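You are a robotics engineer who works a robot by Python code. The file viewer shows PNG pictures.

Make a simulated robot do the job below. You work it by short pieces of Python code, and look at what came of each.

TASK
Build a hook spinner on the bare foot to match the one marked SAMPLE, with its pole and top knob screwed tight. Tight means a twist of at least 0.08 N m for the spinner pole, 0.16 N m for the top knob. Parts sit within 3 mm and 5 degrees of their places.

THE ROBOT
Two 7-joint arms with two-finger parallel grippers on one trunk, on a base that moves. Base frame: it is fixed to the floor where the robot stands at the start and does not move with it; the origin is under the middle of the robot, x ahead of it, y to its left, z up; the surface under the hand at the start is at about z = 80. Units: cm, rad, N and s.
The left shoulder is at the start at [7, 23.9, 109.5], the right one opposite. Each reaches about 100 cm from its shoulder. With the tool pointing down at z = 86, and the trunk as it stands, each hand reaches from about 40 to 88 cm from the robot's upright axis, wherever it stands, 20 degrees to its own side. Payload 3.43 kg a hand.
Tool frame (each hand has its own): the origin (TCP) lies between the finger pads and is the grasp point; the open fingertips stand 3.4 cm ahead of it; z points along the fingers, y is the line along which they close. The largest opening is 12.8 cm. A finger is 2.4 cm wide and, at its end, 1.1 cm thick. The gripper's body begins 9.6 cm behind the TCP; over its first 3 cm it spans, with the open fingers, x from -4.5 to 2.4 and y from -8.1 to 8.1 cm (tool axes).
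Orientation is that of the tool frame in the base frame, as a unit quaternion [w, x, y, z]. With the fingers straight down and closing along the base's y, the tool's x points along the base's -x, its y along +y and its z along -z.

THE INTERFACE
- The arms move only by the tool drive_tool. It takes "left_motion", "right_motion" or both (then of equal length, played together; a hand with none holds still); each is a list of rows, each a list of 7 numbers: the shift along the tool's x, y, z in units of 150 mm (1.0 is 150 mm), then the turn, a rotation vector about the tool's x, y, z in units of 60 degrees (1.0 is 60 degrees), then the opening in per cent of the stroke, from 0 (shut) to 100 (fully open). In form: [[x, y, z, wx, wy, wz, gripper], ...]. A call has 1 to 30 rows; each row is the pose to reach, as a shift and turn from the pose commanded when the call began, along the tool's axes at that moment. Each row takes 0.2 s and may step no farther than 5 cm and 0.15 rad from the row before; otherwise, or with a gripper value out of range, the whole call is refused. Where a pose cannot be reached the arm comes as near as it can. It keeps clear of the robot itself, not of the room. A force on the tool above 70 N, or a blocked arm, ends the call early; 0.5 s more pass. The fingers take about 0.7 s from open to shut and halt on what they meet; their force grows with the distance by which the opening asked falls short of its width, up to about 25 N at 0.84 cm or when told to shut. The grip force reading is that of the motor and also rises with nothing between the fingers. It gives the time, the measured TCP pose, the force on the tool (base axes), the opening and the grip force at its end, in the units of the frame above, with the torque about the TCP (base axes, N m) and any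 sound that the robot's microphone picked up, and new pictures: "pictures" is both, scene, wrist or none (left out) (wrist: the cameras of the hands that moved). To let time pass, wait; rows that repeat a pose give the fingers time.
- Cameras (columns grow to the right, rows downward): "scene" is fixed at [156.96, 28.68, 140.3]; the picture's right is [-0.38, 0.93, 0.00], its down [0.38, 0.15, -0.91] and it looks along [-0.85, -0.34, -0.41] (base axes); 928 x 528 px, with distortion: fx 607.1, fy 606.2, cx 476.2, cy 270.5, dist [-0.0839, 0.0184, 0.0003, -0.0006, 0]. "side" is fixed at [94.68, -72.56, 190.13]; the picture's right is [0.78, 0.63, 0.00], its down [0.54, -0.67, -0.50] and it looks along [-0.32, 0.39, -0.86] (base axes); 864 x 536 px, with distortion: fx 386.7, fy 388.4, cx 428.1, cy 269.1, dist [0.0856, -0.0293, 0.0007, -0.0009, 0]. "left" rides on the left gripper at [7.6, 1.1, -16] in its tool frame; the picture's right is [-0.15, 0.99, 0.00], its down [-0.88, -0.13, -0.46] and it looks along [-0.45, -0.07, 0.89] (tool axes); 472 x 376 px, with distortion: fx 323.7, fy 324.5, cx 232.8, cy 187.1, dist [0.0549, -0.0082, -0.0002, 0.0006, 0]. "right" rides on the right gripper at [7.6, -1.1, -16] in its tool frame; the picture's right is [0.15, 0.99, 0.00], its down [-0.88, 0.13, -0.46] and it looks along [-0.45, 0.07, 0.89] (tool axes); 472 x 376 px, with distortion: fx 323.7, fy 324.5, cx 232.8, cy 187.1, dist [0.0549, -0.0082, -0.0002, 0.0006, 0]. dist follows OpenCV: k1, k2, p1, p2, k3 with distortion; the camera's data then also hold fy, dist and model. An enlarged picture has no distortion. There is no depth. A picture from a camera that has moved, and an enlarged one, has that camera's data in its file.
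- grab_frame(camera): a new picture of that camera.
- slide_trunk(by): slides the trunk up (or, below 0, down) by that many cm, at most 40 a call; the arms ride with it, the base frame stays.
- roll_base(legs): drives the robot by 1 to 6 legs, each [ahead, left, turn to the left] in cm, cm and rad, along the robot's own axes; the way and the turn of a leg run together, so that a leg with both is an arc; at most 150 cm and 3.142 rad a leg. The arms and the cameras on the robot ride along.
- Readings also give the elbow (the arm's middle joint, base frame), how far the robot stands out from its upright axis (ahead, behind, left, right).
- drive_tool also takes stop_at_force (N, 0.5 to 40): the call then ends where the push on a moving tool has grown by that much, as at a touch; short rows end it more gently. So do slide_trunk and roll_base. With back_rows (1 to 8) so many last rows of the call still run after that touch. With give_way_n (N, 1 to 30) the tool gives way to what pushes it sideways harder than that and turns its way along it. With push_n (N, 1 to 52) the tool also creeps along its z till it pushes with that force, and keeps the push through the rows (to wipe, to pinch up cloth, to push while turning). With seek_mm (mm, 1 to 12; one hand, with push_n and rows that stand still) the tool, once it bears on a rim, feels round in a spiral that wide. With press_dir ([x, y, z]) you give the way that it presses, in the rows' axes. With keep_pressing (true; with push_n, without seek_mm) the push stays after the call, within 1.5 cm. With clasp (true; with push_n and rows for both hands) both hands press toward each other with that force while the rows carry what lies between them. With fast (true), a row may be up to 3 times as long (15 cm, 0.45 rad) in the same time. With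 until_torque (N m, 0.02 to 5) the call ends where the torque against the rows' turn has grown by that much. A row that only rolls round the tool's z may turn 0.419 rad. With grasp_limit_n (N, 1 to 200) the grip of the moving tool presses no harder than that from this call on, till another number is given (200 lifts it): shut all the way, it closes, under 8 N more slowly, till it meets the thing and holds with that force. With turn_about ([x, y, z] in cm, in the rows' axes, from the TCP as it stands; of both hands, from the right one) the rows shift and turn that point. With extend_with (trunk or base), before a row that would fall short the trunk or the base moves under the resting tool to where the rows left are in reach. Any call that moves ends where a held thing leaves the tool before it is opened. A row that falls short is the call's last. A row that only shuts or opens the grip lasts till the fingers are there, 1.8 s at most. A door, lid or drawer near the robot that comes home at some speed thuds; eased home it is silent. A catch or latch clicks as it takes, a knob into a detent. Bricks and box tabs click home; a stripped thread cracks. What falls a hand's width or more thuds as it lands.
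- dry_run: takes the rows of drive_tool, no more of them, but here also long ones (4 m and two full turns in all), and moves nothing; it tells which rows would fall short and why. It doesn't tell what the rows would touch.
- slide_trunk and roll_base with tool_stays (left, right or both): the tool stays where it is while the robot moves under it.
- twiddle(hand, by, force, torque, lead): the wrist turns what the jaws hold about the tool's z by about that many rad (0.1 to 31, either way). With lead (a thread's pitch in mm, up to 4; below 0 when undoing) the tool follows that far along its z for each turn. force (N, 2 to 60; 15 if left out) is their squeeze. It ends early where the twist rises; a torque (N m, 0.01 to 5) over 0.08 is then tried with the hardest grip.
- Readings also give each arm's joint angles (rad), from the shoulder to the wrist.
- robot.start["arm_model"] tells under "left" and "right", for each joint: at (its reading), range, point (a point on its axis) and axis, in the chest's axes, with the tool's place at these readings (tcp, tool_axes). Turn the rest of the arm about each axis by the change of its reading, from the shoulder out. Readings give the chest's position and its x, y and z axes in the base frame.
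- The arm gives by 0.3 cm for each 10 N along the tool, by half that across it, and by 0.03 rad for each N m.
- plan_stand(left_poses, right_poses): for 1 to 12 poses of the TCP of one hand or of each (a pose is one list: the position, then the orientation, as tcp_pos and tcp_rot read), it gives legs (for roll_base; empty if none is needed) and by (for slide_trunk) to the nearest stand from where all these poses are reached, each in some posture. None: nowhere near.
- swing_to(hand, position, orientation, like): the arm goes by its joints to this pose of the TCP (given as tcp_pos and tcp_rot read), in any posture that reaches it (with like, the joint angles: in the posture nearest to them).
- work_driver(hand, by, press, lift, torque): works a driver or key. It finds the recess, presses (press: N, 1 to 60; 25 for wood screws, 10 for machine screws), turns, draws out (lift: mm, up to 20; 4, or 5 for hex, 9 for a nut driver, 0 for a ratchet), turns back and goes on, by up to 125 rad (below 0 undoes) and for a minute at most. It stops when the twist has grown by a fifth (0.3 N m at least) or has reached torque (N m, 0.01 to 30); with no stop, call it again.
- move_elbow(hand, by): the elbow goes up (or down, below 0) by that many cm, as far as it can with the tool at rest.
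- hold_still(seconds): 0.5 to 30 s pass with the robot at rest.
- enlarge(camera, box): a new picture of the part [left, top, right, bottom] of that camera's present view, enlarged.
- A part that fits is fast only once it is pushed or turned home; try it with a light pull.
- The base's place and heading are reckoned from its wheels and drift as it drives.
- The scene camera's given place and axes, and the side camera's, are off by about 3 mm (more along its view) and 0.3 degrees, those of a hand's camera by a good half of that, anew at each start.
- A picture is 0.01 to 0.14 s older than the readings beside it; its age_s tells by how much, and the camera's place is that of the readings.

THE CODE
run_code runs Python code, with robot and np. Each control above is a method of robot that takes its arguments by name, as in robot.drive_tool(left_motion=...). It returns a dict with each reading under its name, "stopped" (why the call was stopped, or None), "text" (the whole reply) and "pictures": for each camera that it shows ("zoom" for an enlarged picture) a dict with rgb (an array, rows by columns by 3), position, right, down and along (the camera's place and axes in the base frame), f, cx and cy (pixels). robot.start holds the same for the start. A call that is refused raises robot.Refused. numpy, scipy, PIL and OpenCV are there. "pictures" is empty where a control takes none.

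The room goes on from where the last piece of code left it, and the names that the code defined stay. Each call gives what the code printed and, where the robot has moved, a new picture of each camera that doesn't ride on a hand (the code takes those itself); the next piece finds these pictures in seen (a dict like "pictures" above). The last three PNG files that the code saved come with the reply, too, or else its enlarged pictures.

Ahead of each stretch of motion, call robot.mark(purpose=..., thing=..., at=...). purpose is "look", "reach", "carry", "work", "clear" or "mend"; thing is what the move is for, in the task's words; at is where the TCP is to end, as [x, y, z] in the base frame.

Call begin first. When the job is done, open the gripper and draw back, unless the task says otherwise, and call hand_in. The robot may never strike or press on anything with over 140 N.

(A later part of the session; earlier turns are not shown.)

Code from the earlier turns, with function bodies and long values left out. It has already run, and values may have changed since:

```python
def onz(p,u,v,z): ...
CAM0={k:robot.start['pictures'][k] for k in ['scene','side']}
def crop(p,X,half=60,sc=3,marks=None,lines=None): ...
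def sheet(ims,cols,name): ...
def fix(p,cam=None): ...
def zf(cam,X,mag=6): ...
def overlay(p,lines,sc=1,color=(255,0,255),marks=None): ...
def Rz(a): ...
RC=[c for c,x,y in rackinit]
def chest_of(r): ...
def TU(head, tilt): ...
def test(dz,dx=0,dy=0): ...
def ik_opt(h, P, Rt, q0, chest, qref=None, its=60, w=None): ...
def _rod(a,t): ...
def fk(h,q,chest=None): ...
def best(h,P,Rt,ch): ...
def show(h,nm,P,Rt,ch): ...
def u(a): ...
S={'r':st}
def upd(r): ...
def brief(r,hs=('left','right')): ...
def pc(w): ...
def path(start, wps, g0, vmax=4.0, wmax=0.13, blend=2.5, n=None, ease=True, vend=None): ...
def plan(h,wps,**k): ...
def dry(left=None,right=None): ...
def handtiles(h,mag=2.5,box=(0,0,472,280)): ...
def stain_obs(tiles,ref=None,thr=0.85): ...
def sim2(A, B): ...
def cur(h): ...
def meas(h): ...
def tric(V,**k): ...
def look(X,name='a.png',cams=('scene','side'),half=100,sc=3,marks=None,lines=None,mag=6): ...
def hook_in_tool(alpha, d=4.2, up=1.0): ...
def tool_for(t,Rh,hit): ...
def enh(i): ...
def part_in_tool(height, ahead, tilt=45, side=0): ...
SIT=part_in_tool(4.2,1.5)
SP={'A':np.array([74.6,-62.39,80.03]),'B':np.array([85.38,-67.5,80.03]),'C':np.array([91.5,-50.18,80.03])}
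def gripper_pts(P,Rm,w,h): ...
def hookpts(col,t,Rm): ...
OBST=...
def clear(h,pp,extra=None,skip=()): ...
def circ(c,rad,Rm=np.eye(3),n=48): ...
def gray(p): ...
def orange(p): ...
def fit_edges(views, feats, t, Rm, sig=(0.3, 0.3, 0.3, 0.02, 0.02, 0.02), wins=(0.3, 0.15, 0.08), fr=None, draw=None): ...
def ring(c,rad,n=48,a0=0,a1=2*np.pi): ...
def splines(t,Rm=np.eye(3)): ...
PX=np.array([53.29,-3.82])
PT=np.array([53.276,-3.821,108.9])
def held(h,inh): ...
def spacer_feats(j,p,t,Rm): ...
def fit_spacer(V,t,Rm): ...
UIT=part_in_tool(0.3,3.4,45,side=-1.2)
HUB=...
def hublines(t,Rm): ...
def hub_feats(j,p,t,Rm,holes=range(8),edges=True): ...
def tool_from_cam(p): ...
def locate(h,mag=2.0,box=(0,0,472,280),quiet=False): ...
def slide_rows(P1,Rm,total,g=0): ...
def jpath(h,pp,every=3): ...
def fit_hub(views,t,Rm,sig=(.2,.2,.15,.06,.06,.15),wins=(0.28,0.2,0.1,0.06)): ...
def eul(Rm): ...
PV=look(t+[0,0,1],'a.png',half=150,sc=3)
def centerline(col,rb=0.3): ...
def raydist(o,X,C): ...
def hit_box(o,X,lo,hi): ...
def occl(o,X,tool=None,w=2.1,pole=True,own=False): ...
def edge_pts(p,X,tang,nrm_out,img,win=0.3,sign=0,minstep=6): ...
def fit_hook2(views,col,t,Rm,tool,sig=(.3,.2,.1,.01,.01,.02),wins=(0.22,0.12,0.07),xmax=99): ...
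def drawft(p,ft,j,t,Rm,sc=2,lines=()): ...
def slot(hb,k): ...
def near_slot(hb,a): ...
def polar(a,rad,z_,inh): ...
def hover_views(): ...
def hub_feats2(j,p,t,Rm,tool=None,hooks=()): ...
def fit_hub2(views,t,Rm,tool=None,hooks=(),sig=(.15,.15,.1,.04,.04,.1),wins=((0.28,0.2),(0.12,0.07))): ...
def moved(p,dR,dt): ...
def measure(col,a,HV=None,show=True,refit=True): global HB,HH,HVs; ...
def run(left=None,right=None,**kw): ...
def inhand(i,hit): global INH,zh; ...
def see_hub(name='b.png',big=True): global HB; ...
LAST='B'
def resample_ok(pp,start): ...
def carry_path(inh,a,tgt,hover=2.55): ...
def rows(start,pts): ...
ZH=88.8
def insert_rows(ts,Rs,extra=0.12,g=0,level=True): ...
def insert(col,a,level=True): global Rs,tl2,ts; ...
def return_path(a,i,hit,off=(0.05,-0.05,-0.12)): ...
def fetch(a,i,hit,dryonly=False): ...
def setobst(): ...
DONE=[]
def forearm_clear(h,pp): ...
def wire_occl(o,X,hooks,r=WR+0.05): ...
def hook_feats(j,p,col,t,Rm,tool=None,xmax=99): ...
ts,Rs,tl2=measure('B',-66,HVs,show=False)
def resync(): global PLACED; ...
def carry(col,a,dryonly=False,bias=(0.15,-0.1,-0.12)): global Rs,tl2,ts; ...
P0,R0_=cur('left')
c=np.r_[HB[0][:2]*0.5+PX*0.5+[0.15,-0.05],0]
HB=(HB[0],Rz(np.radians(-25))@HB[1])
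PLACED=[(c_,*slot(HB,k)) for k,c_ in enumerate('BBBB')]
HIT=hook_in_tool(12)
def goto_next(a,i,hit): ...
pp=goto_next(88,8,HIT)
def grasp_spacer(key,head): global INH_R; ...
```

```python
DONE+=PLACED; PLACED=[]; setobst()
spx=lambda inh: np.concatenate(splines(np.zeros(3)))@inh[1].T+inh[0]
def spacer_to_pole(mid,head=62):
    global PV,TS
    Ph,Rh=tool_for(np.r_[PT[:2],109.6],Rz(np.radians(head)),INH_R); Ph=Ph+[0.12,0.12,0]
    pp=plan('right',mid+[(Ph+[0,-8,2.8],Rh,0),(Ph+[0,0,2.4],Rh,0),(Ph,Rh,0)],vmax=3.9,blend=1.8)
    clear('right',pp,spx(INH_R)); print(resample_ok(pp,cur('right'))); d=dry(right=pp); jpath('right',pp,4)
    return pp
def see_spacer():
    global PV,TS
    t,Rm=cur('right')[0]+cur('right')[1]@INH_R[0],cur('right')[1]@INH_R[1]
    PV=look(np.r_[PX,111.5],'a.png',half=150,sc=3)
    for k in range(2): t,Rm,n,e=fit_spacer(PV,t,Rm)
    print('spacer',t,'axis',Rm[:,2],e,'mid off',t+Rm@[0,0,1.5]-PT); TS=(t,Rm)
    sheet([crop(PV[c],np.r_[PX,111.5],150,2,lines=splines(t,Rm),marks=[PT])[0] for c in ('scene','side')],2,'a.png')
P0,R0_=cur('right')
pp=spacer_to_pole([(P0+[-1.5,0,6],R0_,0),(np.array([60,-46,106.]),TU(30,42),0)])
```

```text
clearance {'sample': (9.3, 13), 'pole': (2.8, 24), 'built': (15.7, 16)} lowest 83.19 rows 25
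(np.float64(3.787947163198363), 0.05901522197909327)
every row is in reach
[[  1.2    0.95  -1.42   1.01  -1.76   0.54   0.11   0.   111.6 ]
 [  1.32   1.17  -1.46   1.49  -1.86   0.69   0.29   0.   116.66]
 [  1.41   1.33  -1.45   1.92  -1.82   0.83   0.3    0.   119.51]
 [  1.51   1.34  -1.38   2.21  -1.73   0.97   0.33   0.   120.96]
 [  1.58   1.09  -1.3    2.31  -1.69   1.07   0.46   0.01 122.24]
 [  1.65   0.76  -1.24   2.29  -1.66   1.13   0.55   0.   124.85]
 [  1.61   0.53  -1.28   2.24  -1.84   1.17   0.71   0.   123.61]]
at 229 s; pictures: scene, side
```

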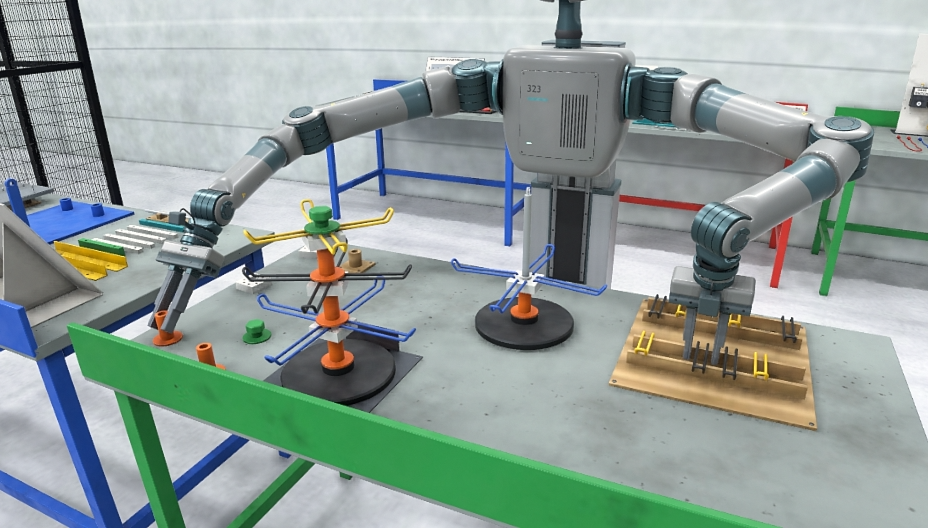

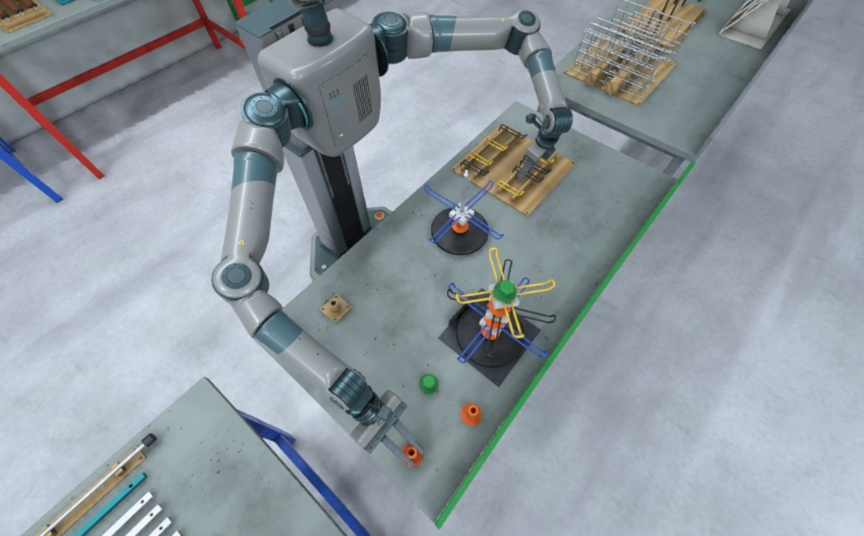

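```python
robot.mark(purpose='carry',thing='spacer',at=pp[-1][0].tolist())
r=run(right=pp); see_spacer()
```

```text
right meas-cmd [-0.08  0.09  0.09] [ 0.06 -0.01  0.19] F [-1.0, 0.7, 0.0] T [0.03, 0.03, 0.01] w 2.53 t 234.3
spacer [ 53.141  -3.59  109.645] axis [ 0.005 -0.007  1.   ] 0.023 mid off [-0.128  0.221  2.245]
at 234 s; pictures: scene, side, a.png
```

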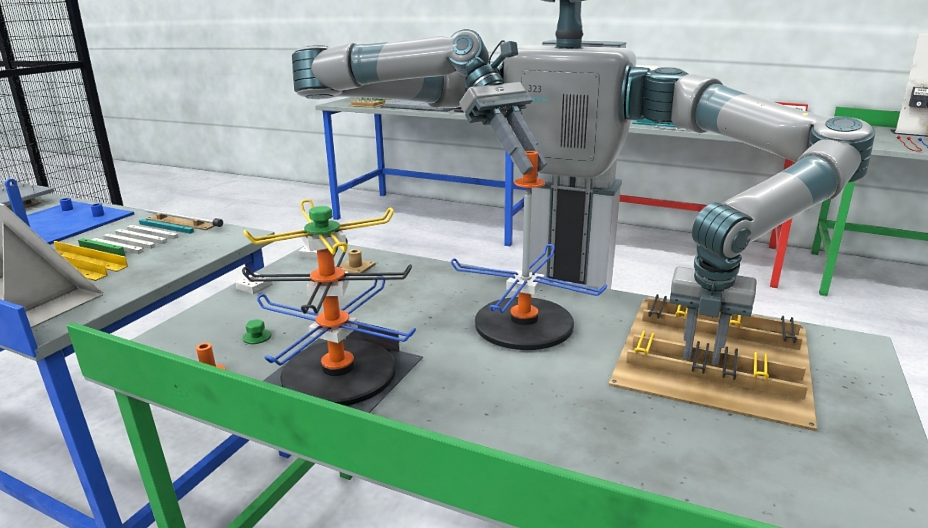

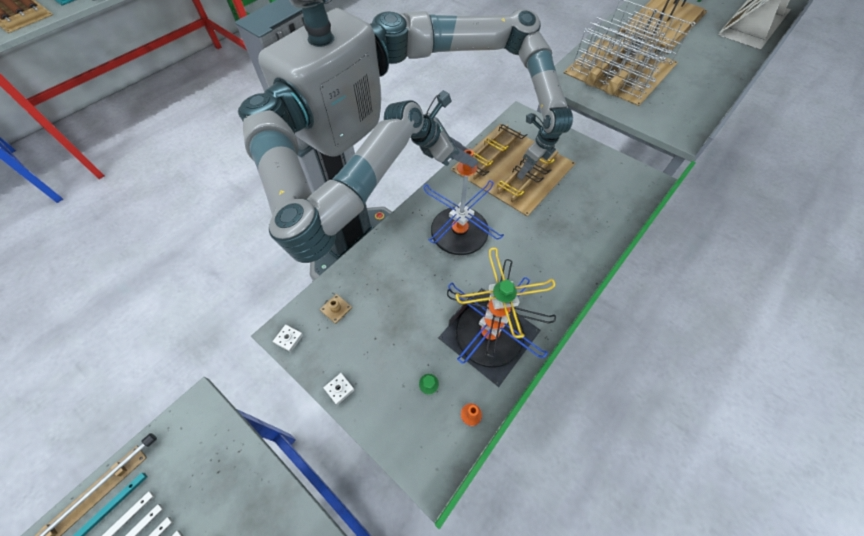

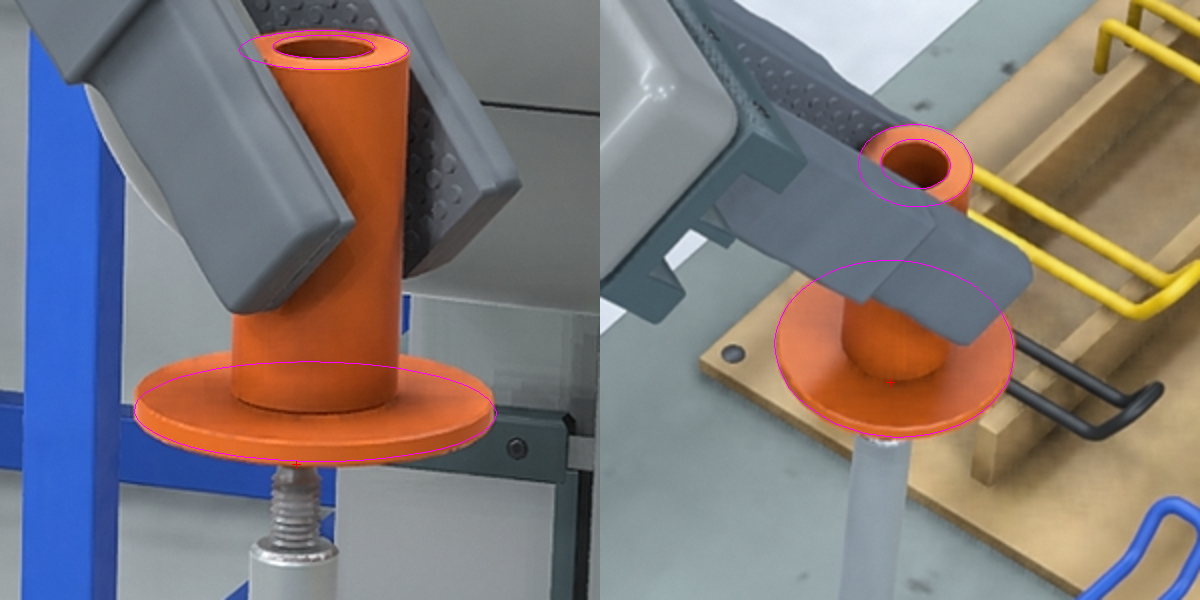

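```python
def spacer_down(zb):
    P0,R0_=cur('right'); t,Rm=TS; P1=P0+np.r_[PT[:2]-(t+Rm@[0,0,1.5])[:2],0]
    pp=slide_rows(P1,R0_,t[2]-zb); clear('right',pp[-1:]); dry(right=pp)
    robot.mark(purpose='carry',thing='spacer',at=(P1+[0,0,zb-t[2]]).tolist())
    r=run(right=pp,stop_at_force=6)
    V=look(np.r_[PX,zb+2],'a.png',half=150,sc=3); t,Rm=np.r_[PX,zb],Rm
    t,Rm,n,e=fit_spacer(V,t,Rm); print('spacer',t,Rm[:,2],e)
spacer_down(91.2)
```

```text
clearance {'sample': (18.5, 0), 'pole': (0.8, 0), 'built': (2.1, 0)} lowest 92.88 rows 1
every row is in reach
STOP stopped in row 16 (right hand): the force on the tool changed by as much as was asked; the commanded pose now lies on the row's line, as far along as the tool got
right meas-cmd [-0.1   0.09 -0.  ] [0.06 0.11 0.34] F [-2.4, 1.7, -0.1] T [0.03, 0.05, 0.01] w 2.53 t 243.1
spacer [53.302 -3.828 91.181] [ 0.009 -0.002  1.   ] 0.02
at 243 s; pictures: scene, side, a.png
```

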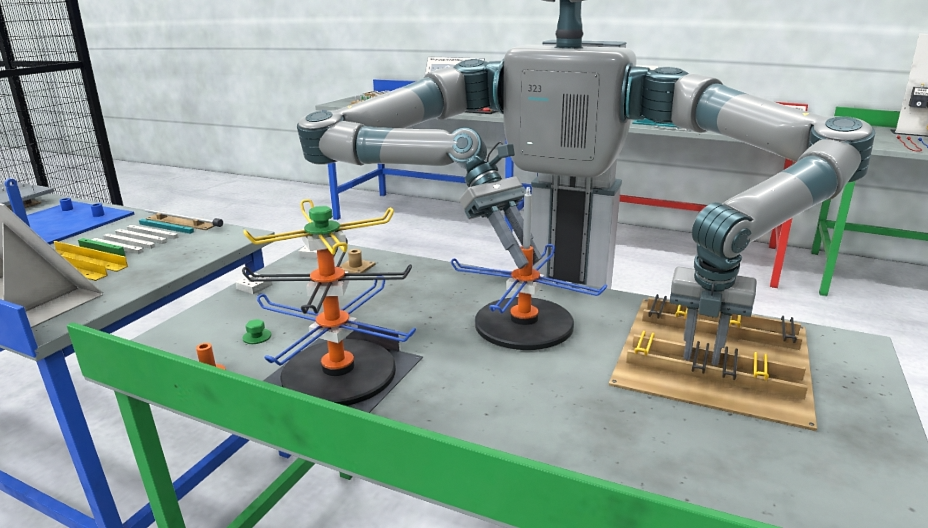

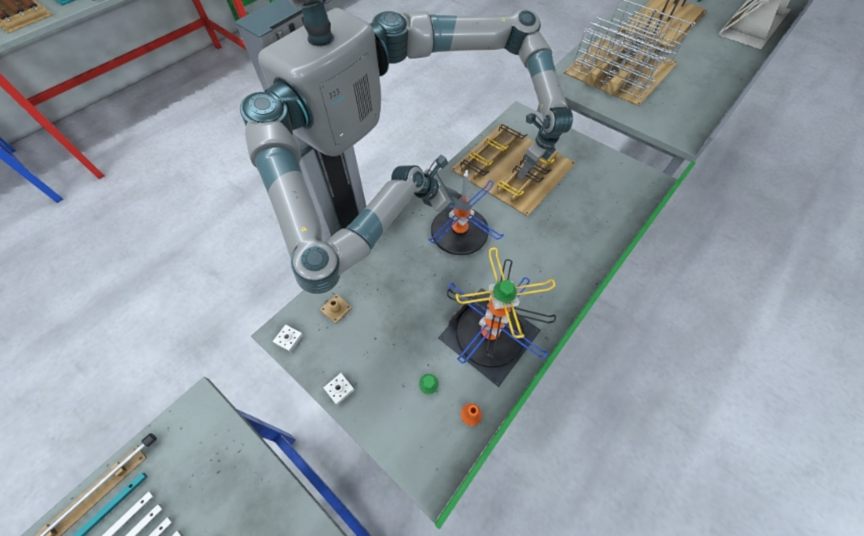

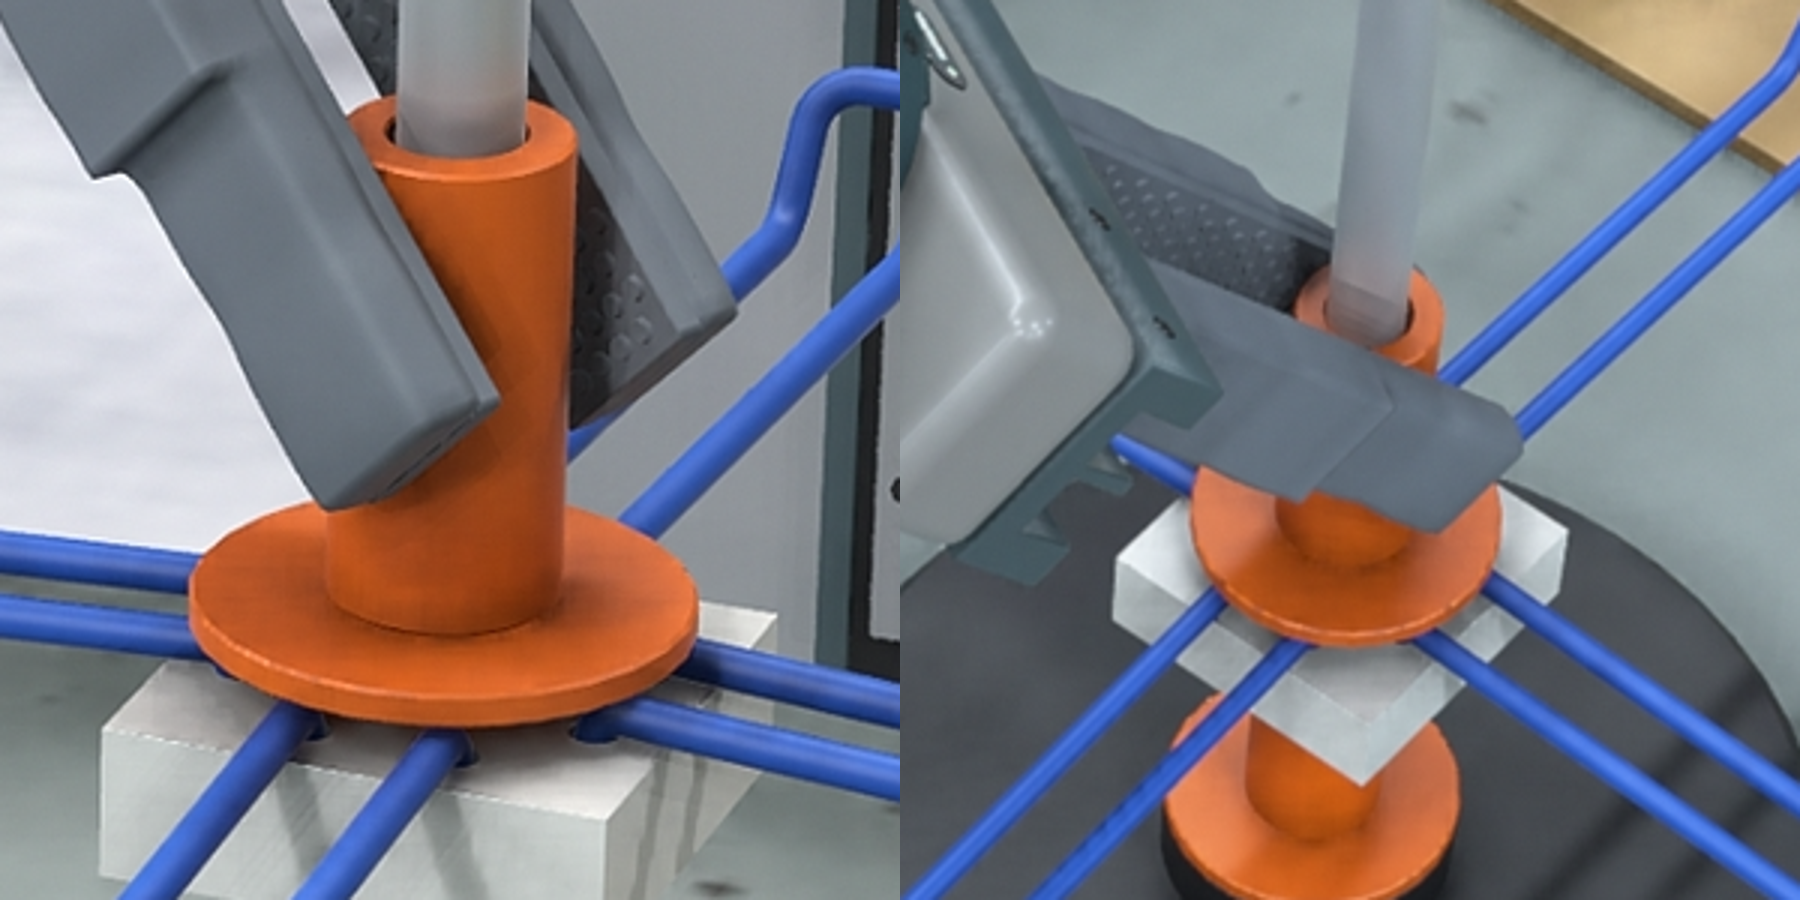

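```python
print('next bench corner',onz(fix(CAM0['side'],'side'),206,378,80))
ims=[]
for k in '23':
    t,Rm=HUB[k][0],Rz(np.radians(HUB[k][1])); p=zf('side',t+[0,0,1]); ims.append(crop(p,t+[0,0,1],110,2,lines=hublines(t,Rm))[0])
sheet(ims,2,'a.png')
ch=chest_of(S['r'])
for k,hd_ in (('3',101.55),('2',81.8),('2',-8.2)):
    Pg,Rg=tool_for(HUB[k][0],Rz(np.radians(hd_)),UIT); show('right','hub'+k,Pg,Rg,ch)
Pg,Rg=tool_for(HUB['3'][0]+[0.1,0.05,0.1],Rz(np.radians(101.55)),UIT)
P0,R0_=cur('right'); hd=np.r_[u(62),0]; P1=P0+[0,0,0.1]
pp=path((P1,R0_),[(P1-hd*6+[0,0,3.2],R0_,pc(6)),(np.array([47,-36,98.]),TU(84,42),pc(8)),(Pg+[0.6,3,8],Rg,pc(8.2)),(Pg+[0,0,3.5],Rg,pc(8.2)),(Pg,Rg,pc(7.8))],pc(4.2),vmax=3.9,blend=1.8)
clear('right',pp); dry(right=pp); jpath('right',pp)
```

```text
next bench corner [ 28.36  -87.999  80.   ]
hub3 [ 1.14  1.51 -1.73  1.34 -0.73  1.42 -2.26] err 0.0 marg 0.59 j6 [ 14. -76. 119.]
hub2 [ 1.09  1.1  -1.43  0.7  -0.74  1.51 -2.01] err 0.0 marg 0.49 j6 [ 29. -70. 111.]
hub2 [-0.18  1.32 -0.18  1.91 -2.53  0.7   0.87] err 0.0 marg 0.34 j5 [ 10. -74. 110.]
clearance {'sample': (14.3, 6), 'pole': (2.0, 0), 'built': (2.9, 0)} lowest 80.43 rows 21
every row is in reach
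[[  1.35   0.75  -1.49   2.41  -2.18   0.99   0.67   0.01 114.3 ]
 [  1.35   1.09  -1.49   2.38  -1.75   0.8    0.04   0.01 116.68]
 [  1.36   1.34  -1.51   2.24  -1.24   0.88  -0.71   0.   118.83]
 [  1.34   1.52  -1.56   2.06  -0.96   1.05  -1.26   0.   120.11]
 [  1.32   1.6   -1.62   1.82  -0.83   1.28  -1.69   0.   120.74]
 [  1.27   1.6   -1.68   1.51  -0.79   1.48  -2.06   0.   120.39]
 [  1.14   1.51  -1.73   1.34  -0.73   1.42  -2.25   0.   118.51]]
at 243 s; pictures: scene, side, a.png
```

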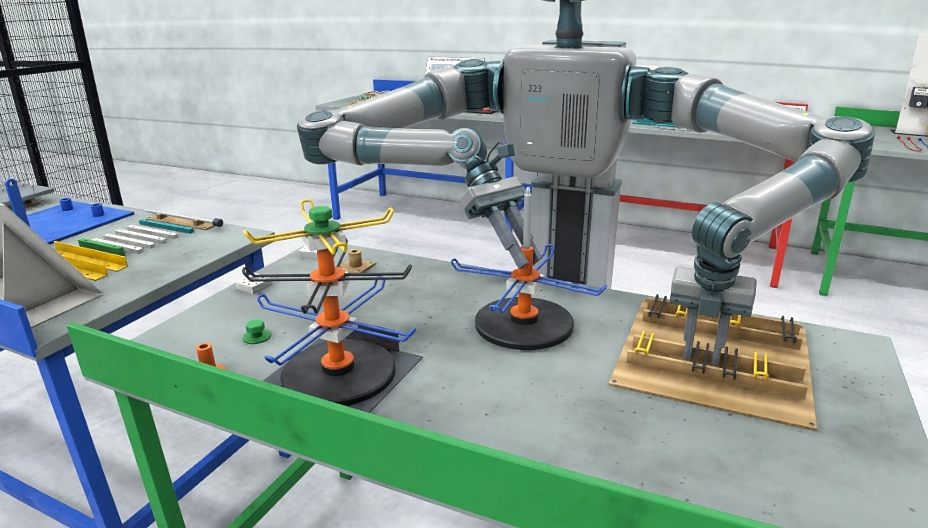

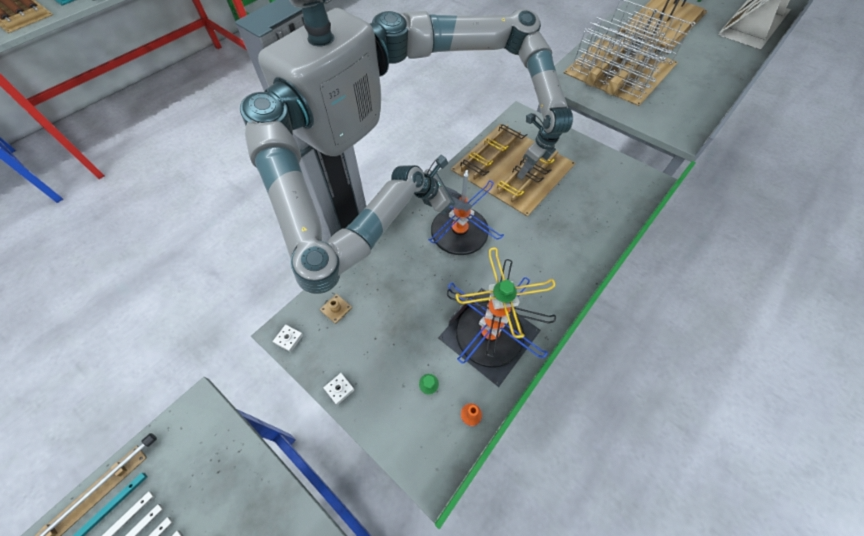

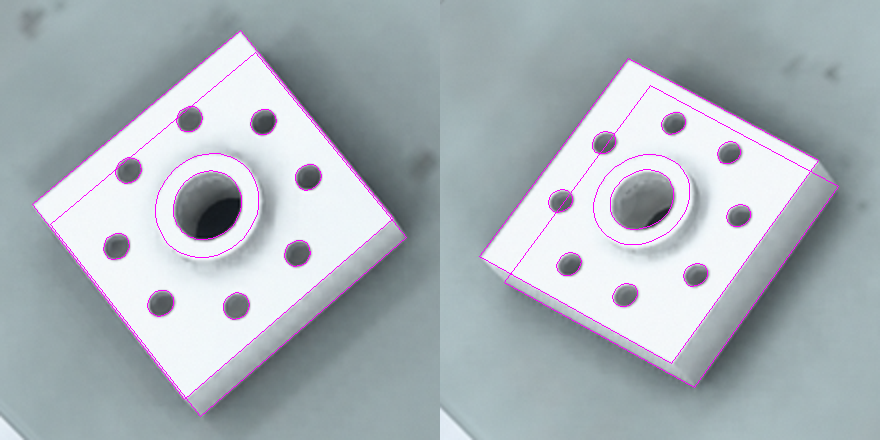

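```python
def grasp_hub(pp,key,head):
    global INH_R
    P0,R0_=cur('right')
    robot.mark(purpose='clear',thing='spacer',at=P0.tolist())
    r=run(right=[(P0+[0,0,0.1],R0_,pc(4.2))])
    robot.mark(purpose='reach',thing='hub',at=pp[-1][0].tolist())
    r=run(right=pp+[(pp[-1][0],pp[-1][1],0)],grasp_limit_n=16); print('grip',r['right_grip_force'],r['right_joint angles'])
    z=zf('right',HUB[key][0]+[0,0,1.8],2.2); P,Rt=tool_from_cam(z); t,Rm=P+Rt@UIT[0],Rt@UIT[1]
    t,Rm,n,e=fit_edges([z],hub_feats(0,z,t,Rm),t,Rm,sig=(.3,.3,.3,.01,.01,.05),wins=(0.28,0.2,0.1,0.06)); INH_R=(Rt.T@(t-P),UIT[1])
    print(t,eul(Rm),n,e,'in tool',INH_R[0],UIT[0],eul(UIT[1].T@Rt.T@Rm)); overlay(z,hublines(t,Rm),1).save('c.png')
grasp_hub(pp,'3',101.55)
hbx=lambda inh: np.concatenate(hublines(np.zeros(3),np.eye(3)))@inh[1].T+inh[0]
def hub_to_pole(mid,head):
    Ph,Rh=tool_for(np.r_[PT[:2],109.6],Rz(np.radians(head)),INH_R); Ph=Ph+[0.05,0.0,0]
    pp=plan('right',mid+[(Ph+[0,-7,2.6],Rh,0),(Ph+[0,0,2.3],Rh,0),(Ph,Rh,0)],vmax=3.9,blend=1.7)
    clear('right',pp,hbx(INH_R)); print(resample_ok(pp,cur('right'))); d=dry(right=pp); print([p[0].round(1).tolist() for p in pp[-6:]])
    return pp
P0,R0_=cur('right')
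pp=hub_to_pole([(P0+[0,0.5,6],R0_,0),(np.array([48,-28,110.]),TU(108,45),0)],113.5)
```

```text
right meas-cmd [-0.09 -0.17  0.02] [-0.09  0.15  0.33] F [-0.4, -0.3, -0.2] T [-0.03, 0.02, 0.01] w 4.25 t 244.5
right meas-cmd [-0.06 -0.01 -0.04] [ 0.1   0.17 -0.07] F [1.0, -0.8, -0.8] T [-0.01, -0.01, 0.01] w 5.74 t 250.9
grip 14.1 [1.152, 1.518, -1.752, 1.354, -0.728, 1.403, -2.251]
[ 37.63  -66.629  80.053] [101.4    0.04  -0.14] [16, 16, 16, 16, 16, 16, 16, 16, 32] 0.002 in tool [-1.438 -0.015  3.542] [-1.412  0.     3.612] [ 0.02 -0.02 -0.27]
clearance {'sample': (15.3, 17), 'pole': (1.3, 22), 'built': (14.5, 13)} lowest 81.55 rows 23
(np.float64(3.7524110587100203), 0.02019171131988703)
every row is in reach
[[52.0, -17.3, 113.9], [53.2, -14.0, 115.0], [53.9, -10.4, 115.6], [53.9, -6.9, 115.3], [53.9, -5.4, 114.0], [53.9, -5.2, 113.1]]
at 251 s; pictures: scene, side, c.png
```

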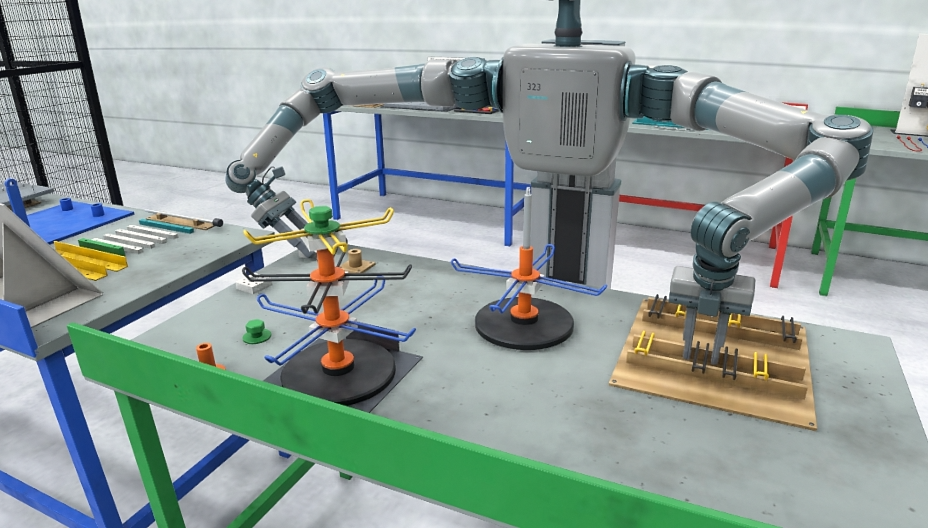

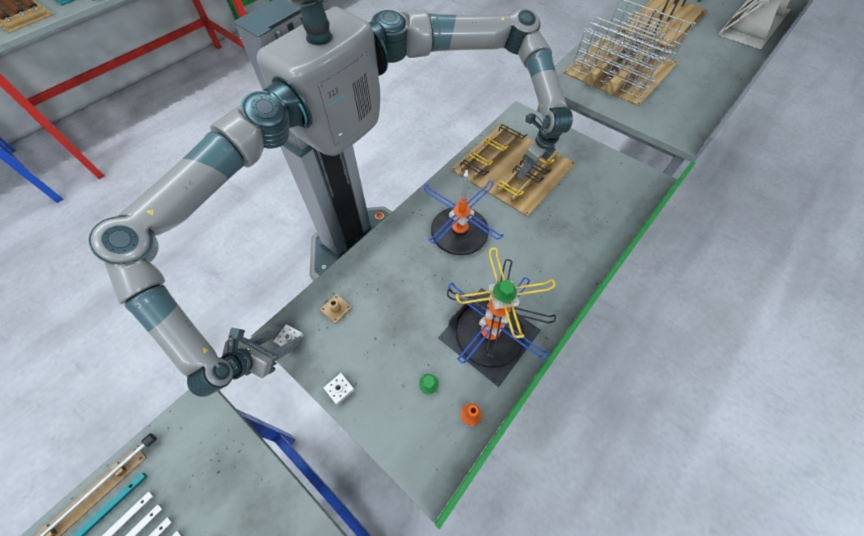

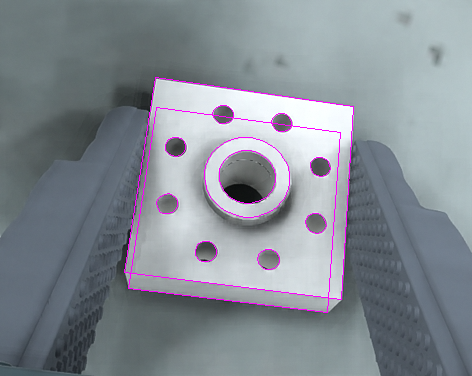

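```python
def see_hub_hover(zsp):
    global TS
    X=cur('right')[0]+cur('right')[1]@INH_R[0]
    z=zf('right',X+[0,0,-2],1.6); tl=tool_from_cam(z); t,Rm=tl[0]+tl[1]@INH_R[0],tl[1]@INH_R[1]
    t,Rm,n,e=fit_edges([z],hub_feats(0,z,t,Rm),t,Rm,sig=(.1,.1,.05,.005,.005,.02),wins=(0.2,0.1,0.06)); inh=(tl[1].T@(t-tl[0]),tl[1].T@Rm)
    print('in tool',inh[0],'was',INH_R[0],e,'by cmd',X)
    # the spacer below, in the same picture
    s0=np.r_[PX,zsp]; o=orange(z); c=z['position']-s0; az=np.arctan2(c[1],c[0])
    ft=[(0,o,*ring([0,0,0.2],2.8,40,az-1.9,az+1.9),-1,4)]
    s1,_,n,e=fit_edges([z],ft,s0,np.eye(3),sig=(.3,.3,.08,1e-4,1e-4,1e-4),wins=(0.4,0.25,0.1)); print('by the spacer below',t+s0-s1,n,e)
    im=overlay(z,hublines(t,Rm)+[circ(s1+[0,0,0.2],2.8)],2)
    L=locate('right',quiet=True)
    if L is not None: tL=L[0]+L[1]@inh[0]; print('by stains',tL,eul(L[1]@inh[1]))
    else: tL=t+s0-s1
    V=[zf('scene',X+[0,0,1]),zf('side',X+[0,0,1])]; t0=(tL+t+s0-s1)/2
    ft=sum([hub_feats2(j,p,t0,Rm,(tl[0]+t0-t,tl[1])) for j,p in enumerate(V)],[])
    t2,R2,n,e=fit_edges(V,ft,t0,Rm,sig=(.06,.06,.1,.003,.003,.005),wins=(0.2,0.1,0.06)); print('with fixed cameras',t2,sum(n),e,'off',t2-PT)
    sheet([im.resize((708,564))]+[crop(p,X+[0,0,1],140,2,lines=hublines(t2,R2),marks=[PT])[0] for p in V],3,'a.png'); TS=(t2,R2)
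robot.mark(purpose='carry',thing='hub',at=pp[-1][0].tolist())
r=run(right=pp); see_hub_hover(91.2)
```

```text
right meas-cmd [ 0.01 -0.21  0.05] [ 0.06 -0.19  0.  ] F [0.1, 0.7, -0.5] T [0.03, 0.0, 0.01] w 5.74 t 256.9
in tool [-1.448 -0.024  3.57 ] was [-1.438 -0.015  3.542] 0.005 by cmd [ 53.326  -3.821 109.6  ]
by the spacer below [ 53.138  -3.912 109.782] [40] 0.013
by stains [ 53.176  -3.866 109.669] [113.72  -0.12  -0.3 ]
with fixed cameras [ 53.151  -3.956 109.688] 87 0.006 off [-0.125 -0.135  0.788]
at 257 s; pictures: scene, side
```

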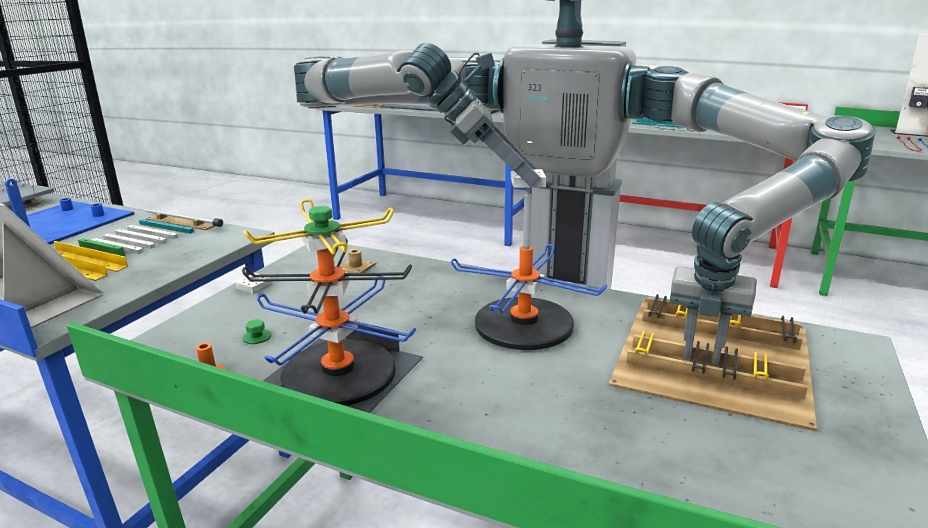

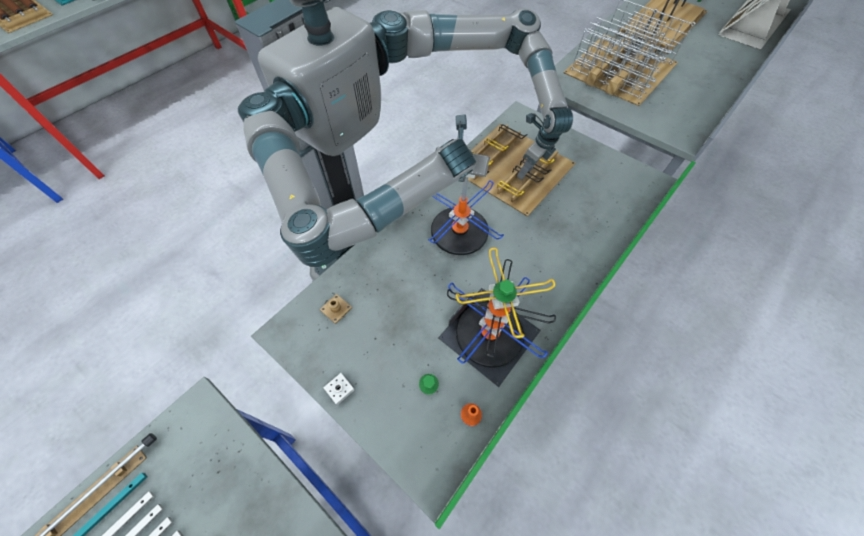

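```python
def hub_down(zb,head):
    global HB,ZH
    P0,R0_=cur('right'); t,Rm=TS; P1=P0+np.r_[PT[:2]-t[:2],0]; total=t[2]-zb
    if total>8: pp=slide_rows(P1,R0_,total)
    else: pp=[(P1+[0,0,-d],R0_,0) for d in (0.4,1.1,1.7,2.2,2.8,total-0.9,total-0.4,total-0.1,total+0.15,total+0.35)]
    clear('right',pp[-1:]); dry(right=pp)
    robot.mark(purpose='carry',thing='hub',at=(P1+[0,0,-total]).tolist())
    r=run(right=pp,stop_at_force=6)
    HB=(np.r_[PX,zb],Rz(np.radians(head))); ZH=zb
    V=look(HB[0]+[0,0,1],'b.png',half=150,sc=2,lines=hublines(*HB))
hub_down(97.0,23.5)
```

```text
clearance {'sample': (8.7, 0), 'pole': (0.8, 0), 'built': (6.0, 0)} lowest 96.83 rows 1
every row is in reach
STOP stopped in row 13 (right hand): the force on the tool changed by as much as was asked; the commanded pose now lies on the row's line, as far along as the tool got
right meas-cmd [-0.18 -0.14  0.  ] [ 0.07 -0.25  0.15] F [-0.5, 0.0, 0.3] T [-0.04, 0.06, 0.01] w 5.74 t 263.2
at 263 s; pictures: scene, side, b.png
```

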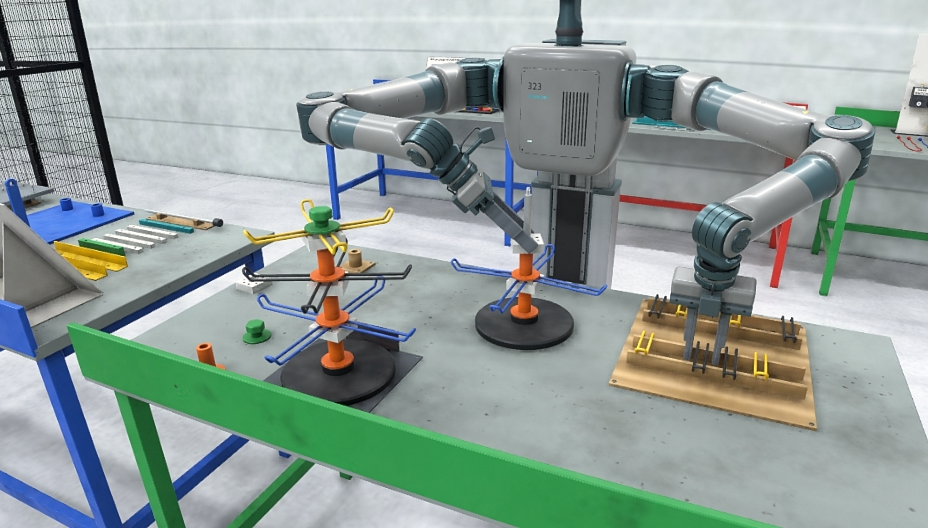

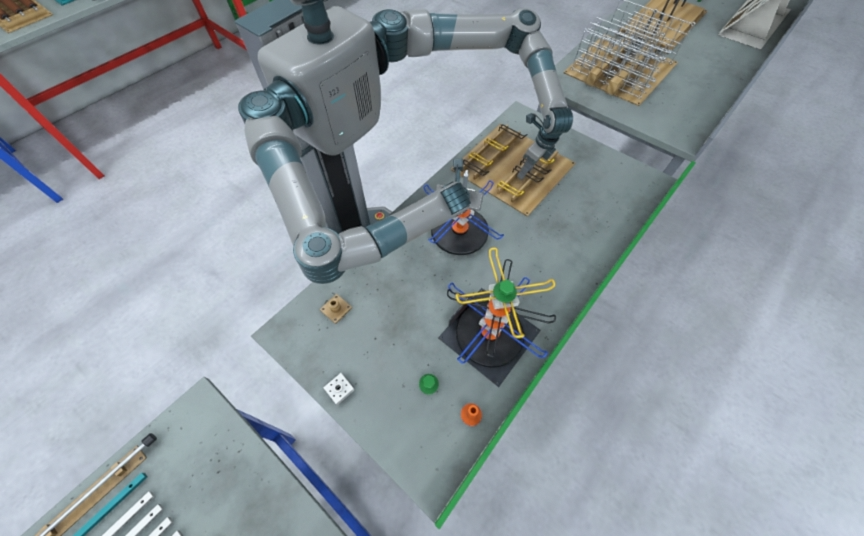

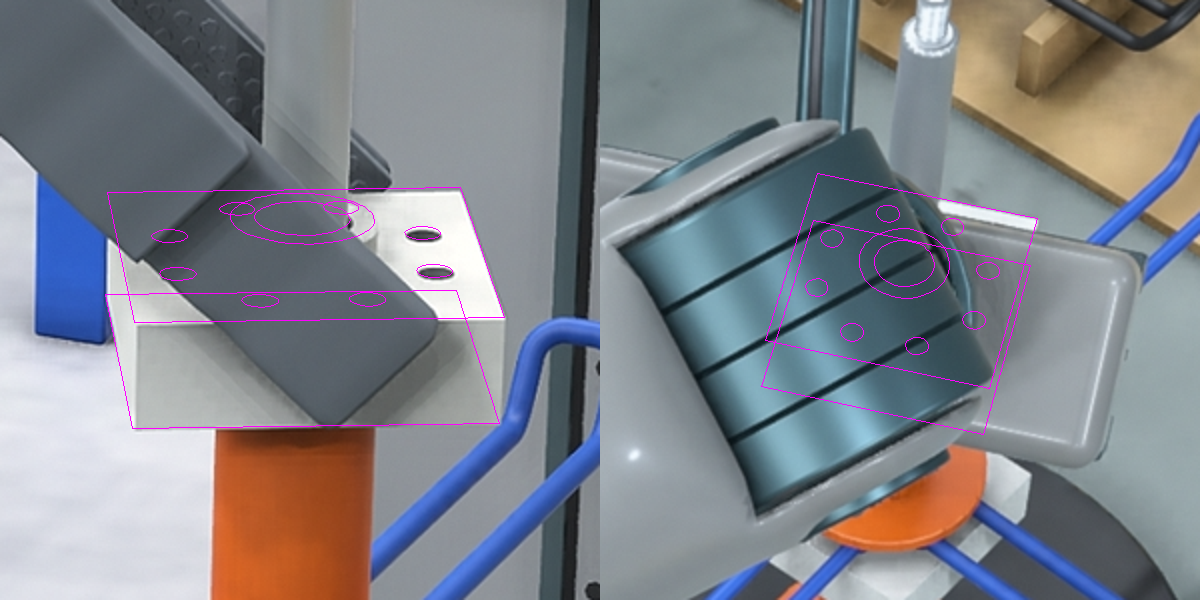

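```python
P0,R0_=cur('right'); hd=np.r_[u(113.5),0]
Pg,Rg=tool_for(SP['C'],Rz(np.radians(30)),SIT); Pg=Pg+[0.15,0.08,0.1]
P1=P0+[0,0,0.1]
pp=path((P1,R0_),[(P1-hd*5.5+[-1,0,1.5],R0_,pc(8)),(np.array([53.5,-32,102.]),TU(78,38),pc(6)),(np.array([64,-57,97.]),TU(42,33),pc(4.8)),(Pg+[-6.5,-5,4.5],TU(30,43),pc(4.6)),(Pg+[-2.6,-1.5,2.2],Rg,pc(4.6)),(Pg,Rg,pc(4.4))],pc(7.6),vmax=3.8,blend=2.0)
OBST['knob']=circ(np.array([77.73,-51.16,83.2]),1.8)
clear('right',pp); dry(right=pp); jpath('right',pp); forearm_clear('right',pp)
```

```text
clearance {'sample': (3.1, 24), 'pole': (3.9, 0), 'built': (6.4, 4), 'knob': (4.7, 20)} lowest 82.14 rows 25
every row is in reach
[[  1.38   0.54  -1.42   1.79  -1.15   1.1   -0.86   0.   115.1 ]
 [  1.4    0.77  -1.41   1.92  -1.15   1.09  -0.79   0.   116.83]
 [  1.42   1.07  -1.42   2.09  -1.26   1.02  -0.58   0.   118.69]
 [  1.42   1.26  -1.44   2.06  -1.32   1.    -0.51   0.   119.69]
 [  1.4    1.33  -1.46   1.88  -1.34   0.98  -0.5    0.   119.84]
 [  1.37   1.32  -1.47   1.66  -1.37   0.95  -0.47   0.   119.33]
 [  1.3    1.11  -1.44   1.36  -1.36   0.81  -0.5    0.   116.31]
 [  1.24   0.85  -1.38   0.98  -1.29   0.73  -0.63   0.   112.38]
 [  1.21   0.63  -1.3    0.64  -1.23   0.74  -0.83   0.   109.54]]
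forearm axis to pole, sample [21.  15.2] last q [ 1.21  0.63 -1.3   0.64 -1.23  0.74 -0.83]
at 263 s; pictures: scene, side
```

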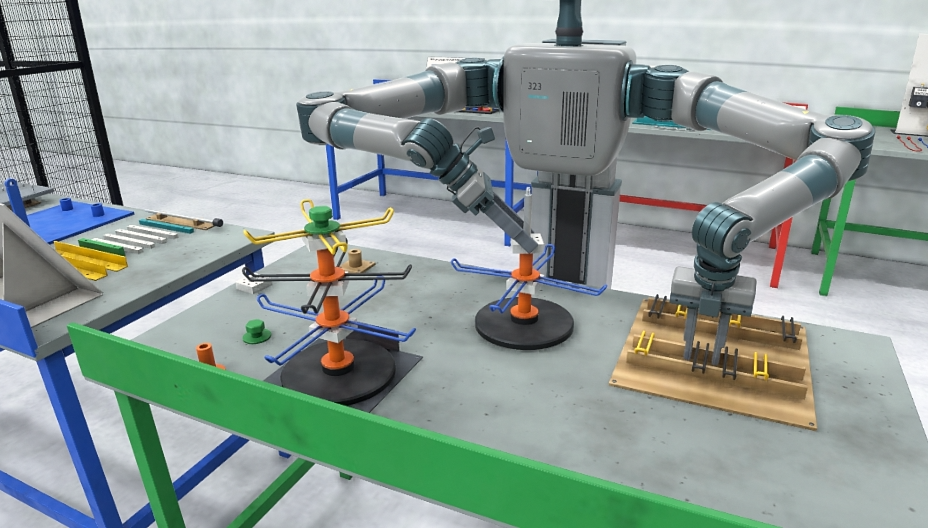

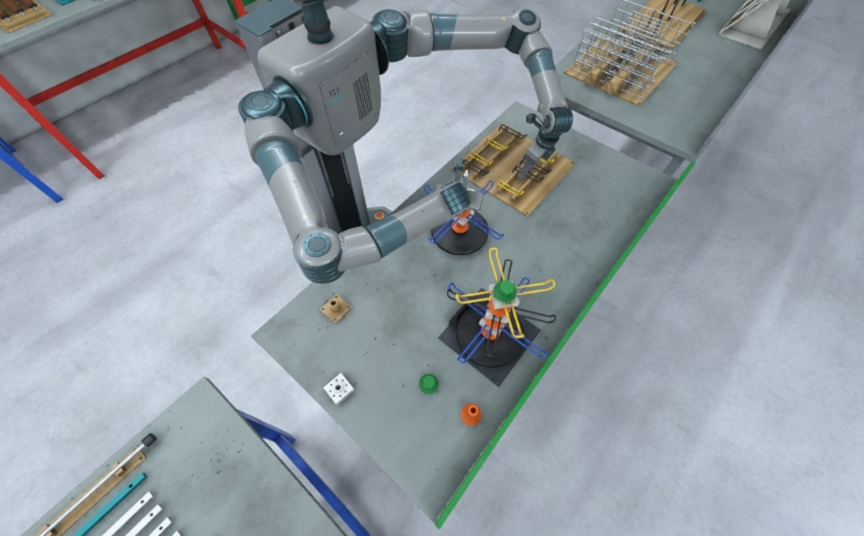

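```python
robot.mark(purpose='clear',thing='hub',at=P1.tolist())
r=run(right=[(P1,R0_,pc(7.6))])
robot.mark(purpose='reach',thing='spacer',at=Pg.tolist())
r=run(right=pp); brief(r,['right'])
V=see_hub()
def shut_left(i,hit):
    name={'B':'blue','K':'black','Y':'yellow'}
    P0,R0_=cur('left'); robot.mark(purpose='reach',thing=name[RC[i]]+' hook',at=P0.tolist())
    r=run(left=[(P0,R0_,0)],grasp_limit_n=18); print(r['left_grip_force']); inhand(i,hit)
shut_left(8,HIT); LAST='K'
PV=look(np.array([84,-46,90.]),'a.png',half=200,sc=2,mag=4)
```

```text
right meas-cmd [-0.12 -0.14 -0.05] [-0.03 -0.13  0.04] F [0.0, -0.3, -0.3] T [-0.02, -0.06, -0.02] w 7.61 t 263.9
right meas-cmd [-0.23 -0.1   0.07] [ 0.08  0.27 -0.1 ] F [-0.1, 0.6, -0.6] T [0.0, 0.01, 0.01] w 4.48 t 270.0
t 270.0 stopped: None chest z 121.86
right [90.5, -50.73, 85.46] [-0.1, 0.894, 0.238, 0.368] F [-0.1, 0.6, -0.6] T [0.0, 0.01, 0.01] w 4.48 gf 0.1 q [1.26, 0.665, -1.484, 0.7, -1.084, 0.672, -0.819] el [42.83, -57.17, 111.15]
hub [53.325 -3.797 96.959] [23.72 -0.05  0.03] tilt 0.06 (365, 0.007)
left meas-cmd [-0.1  -0.02  0.07] [ 0.42  0.74 -0.18] F [0.5, -0.2, 0.5] T [0.02, 0.0, 0.01] w 2.1 t 272.1
15.4
in hand [ 4.006 -0.018  3.312] nominal [4.108 0.    3.273] [-0.06 -0.45  0.01] [159] 0.003
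at 272 s; pictures: scene, side, b.png, c.png, a.png
```

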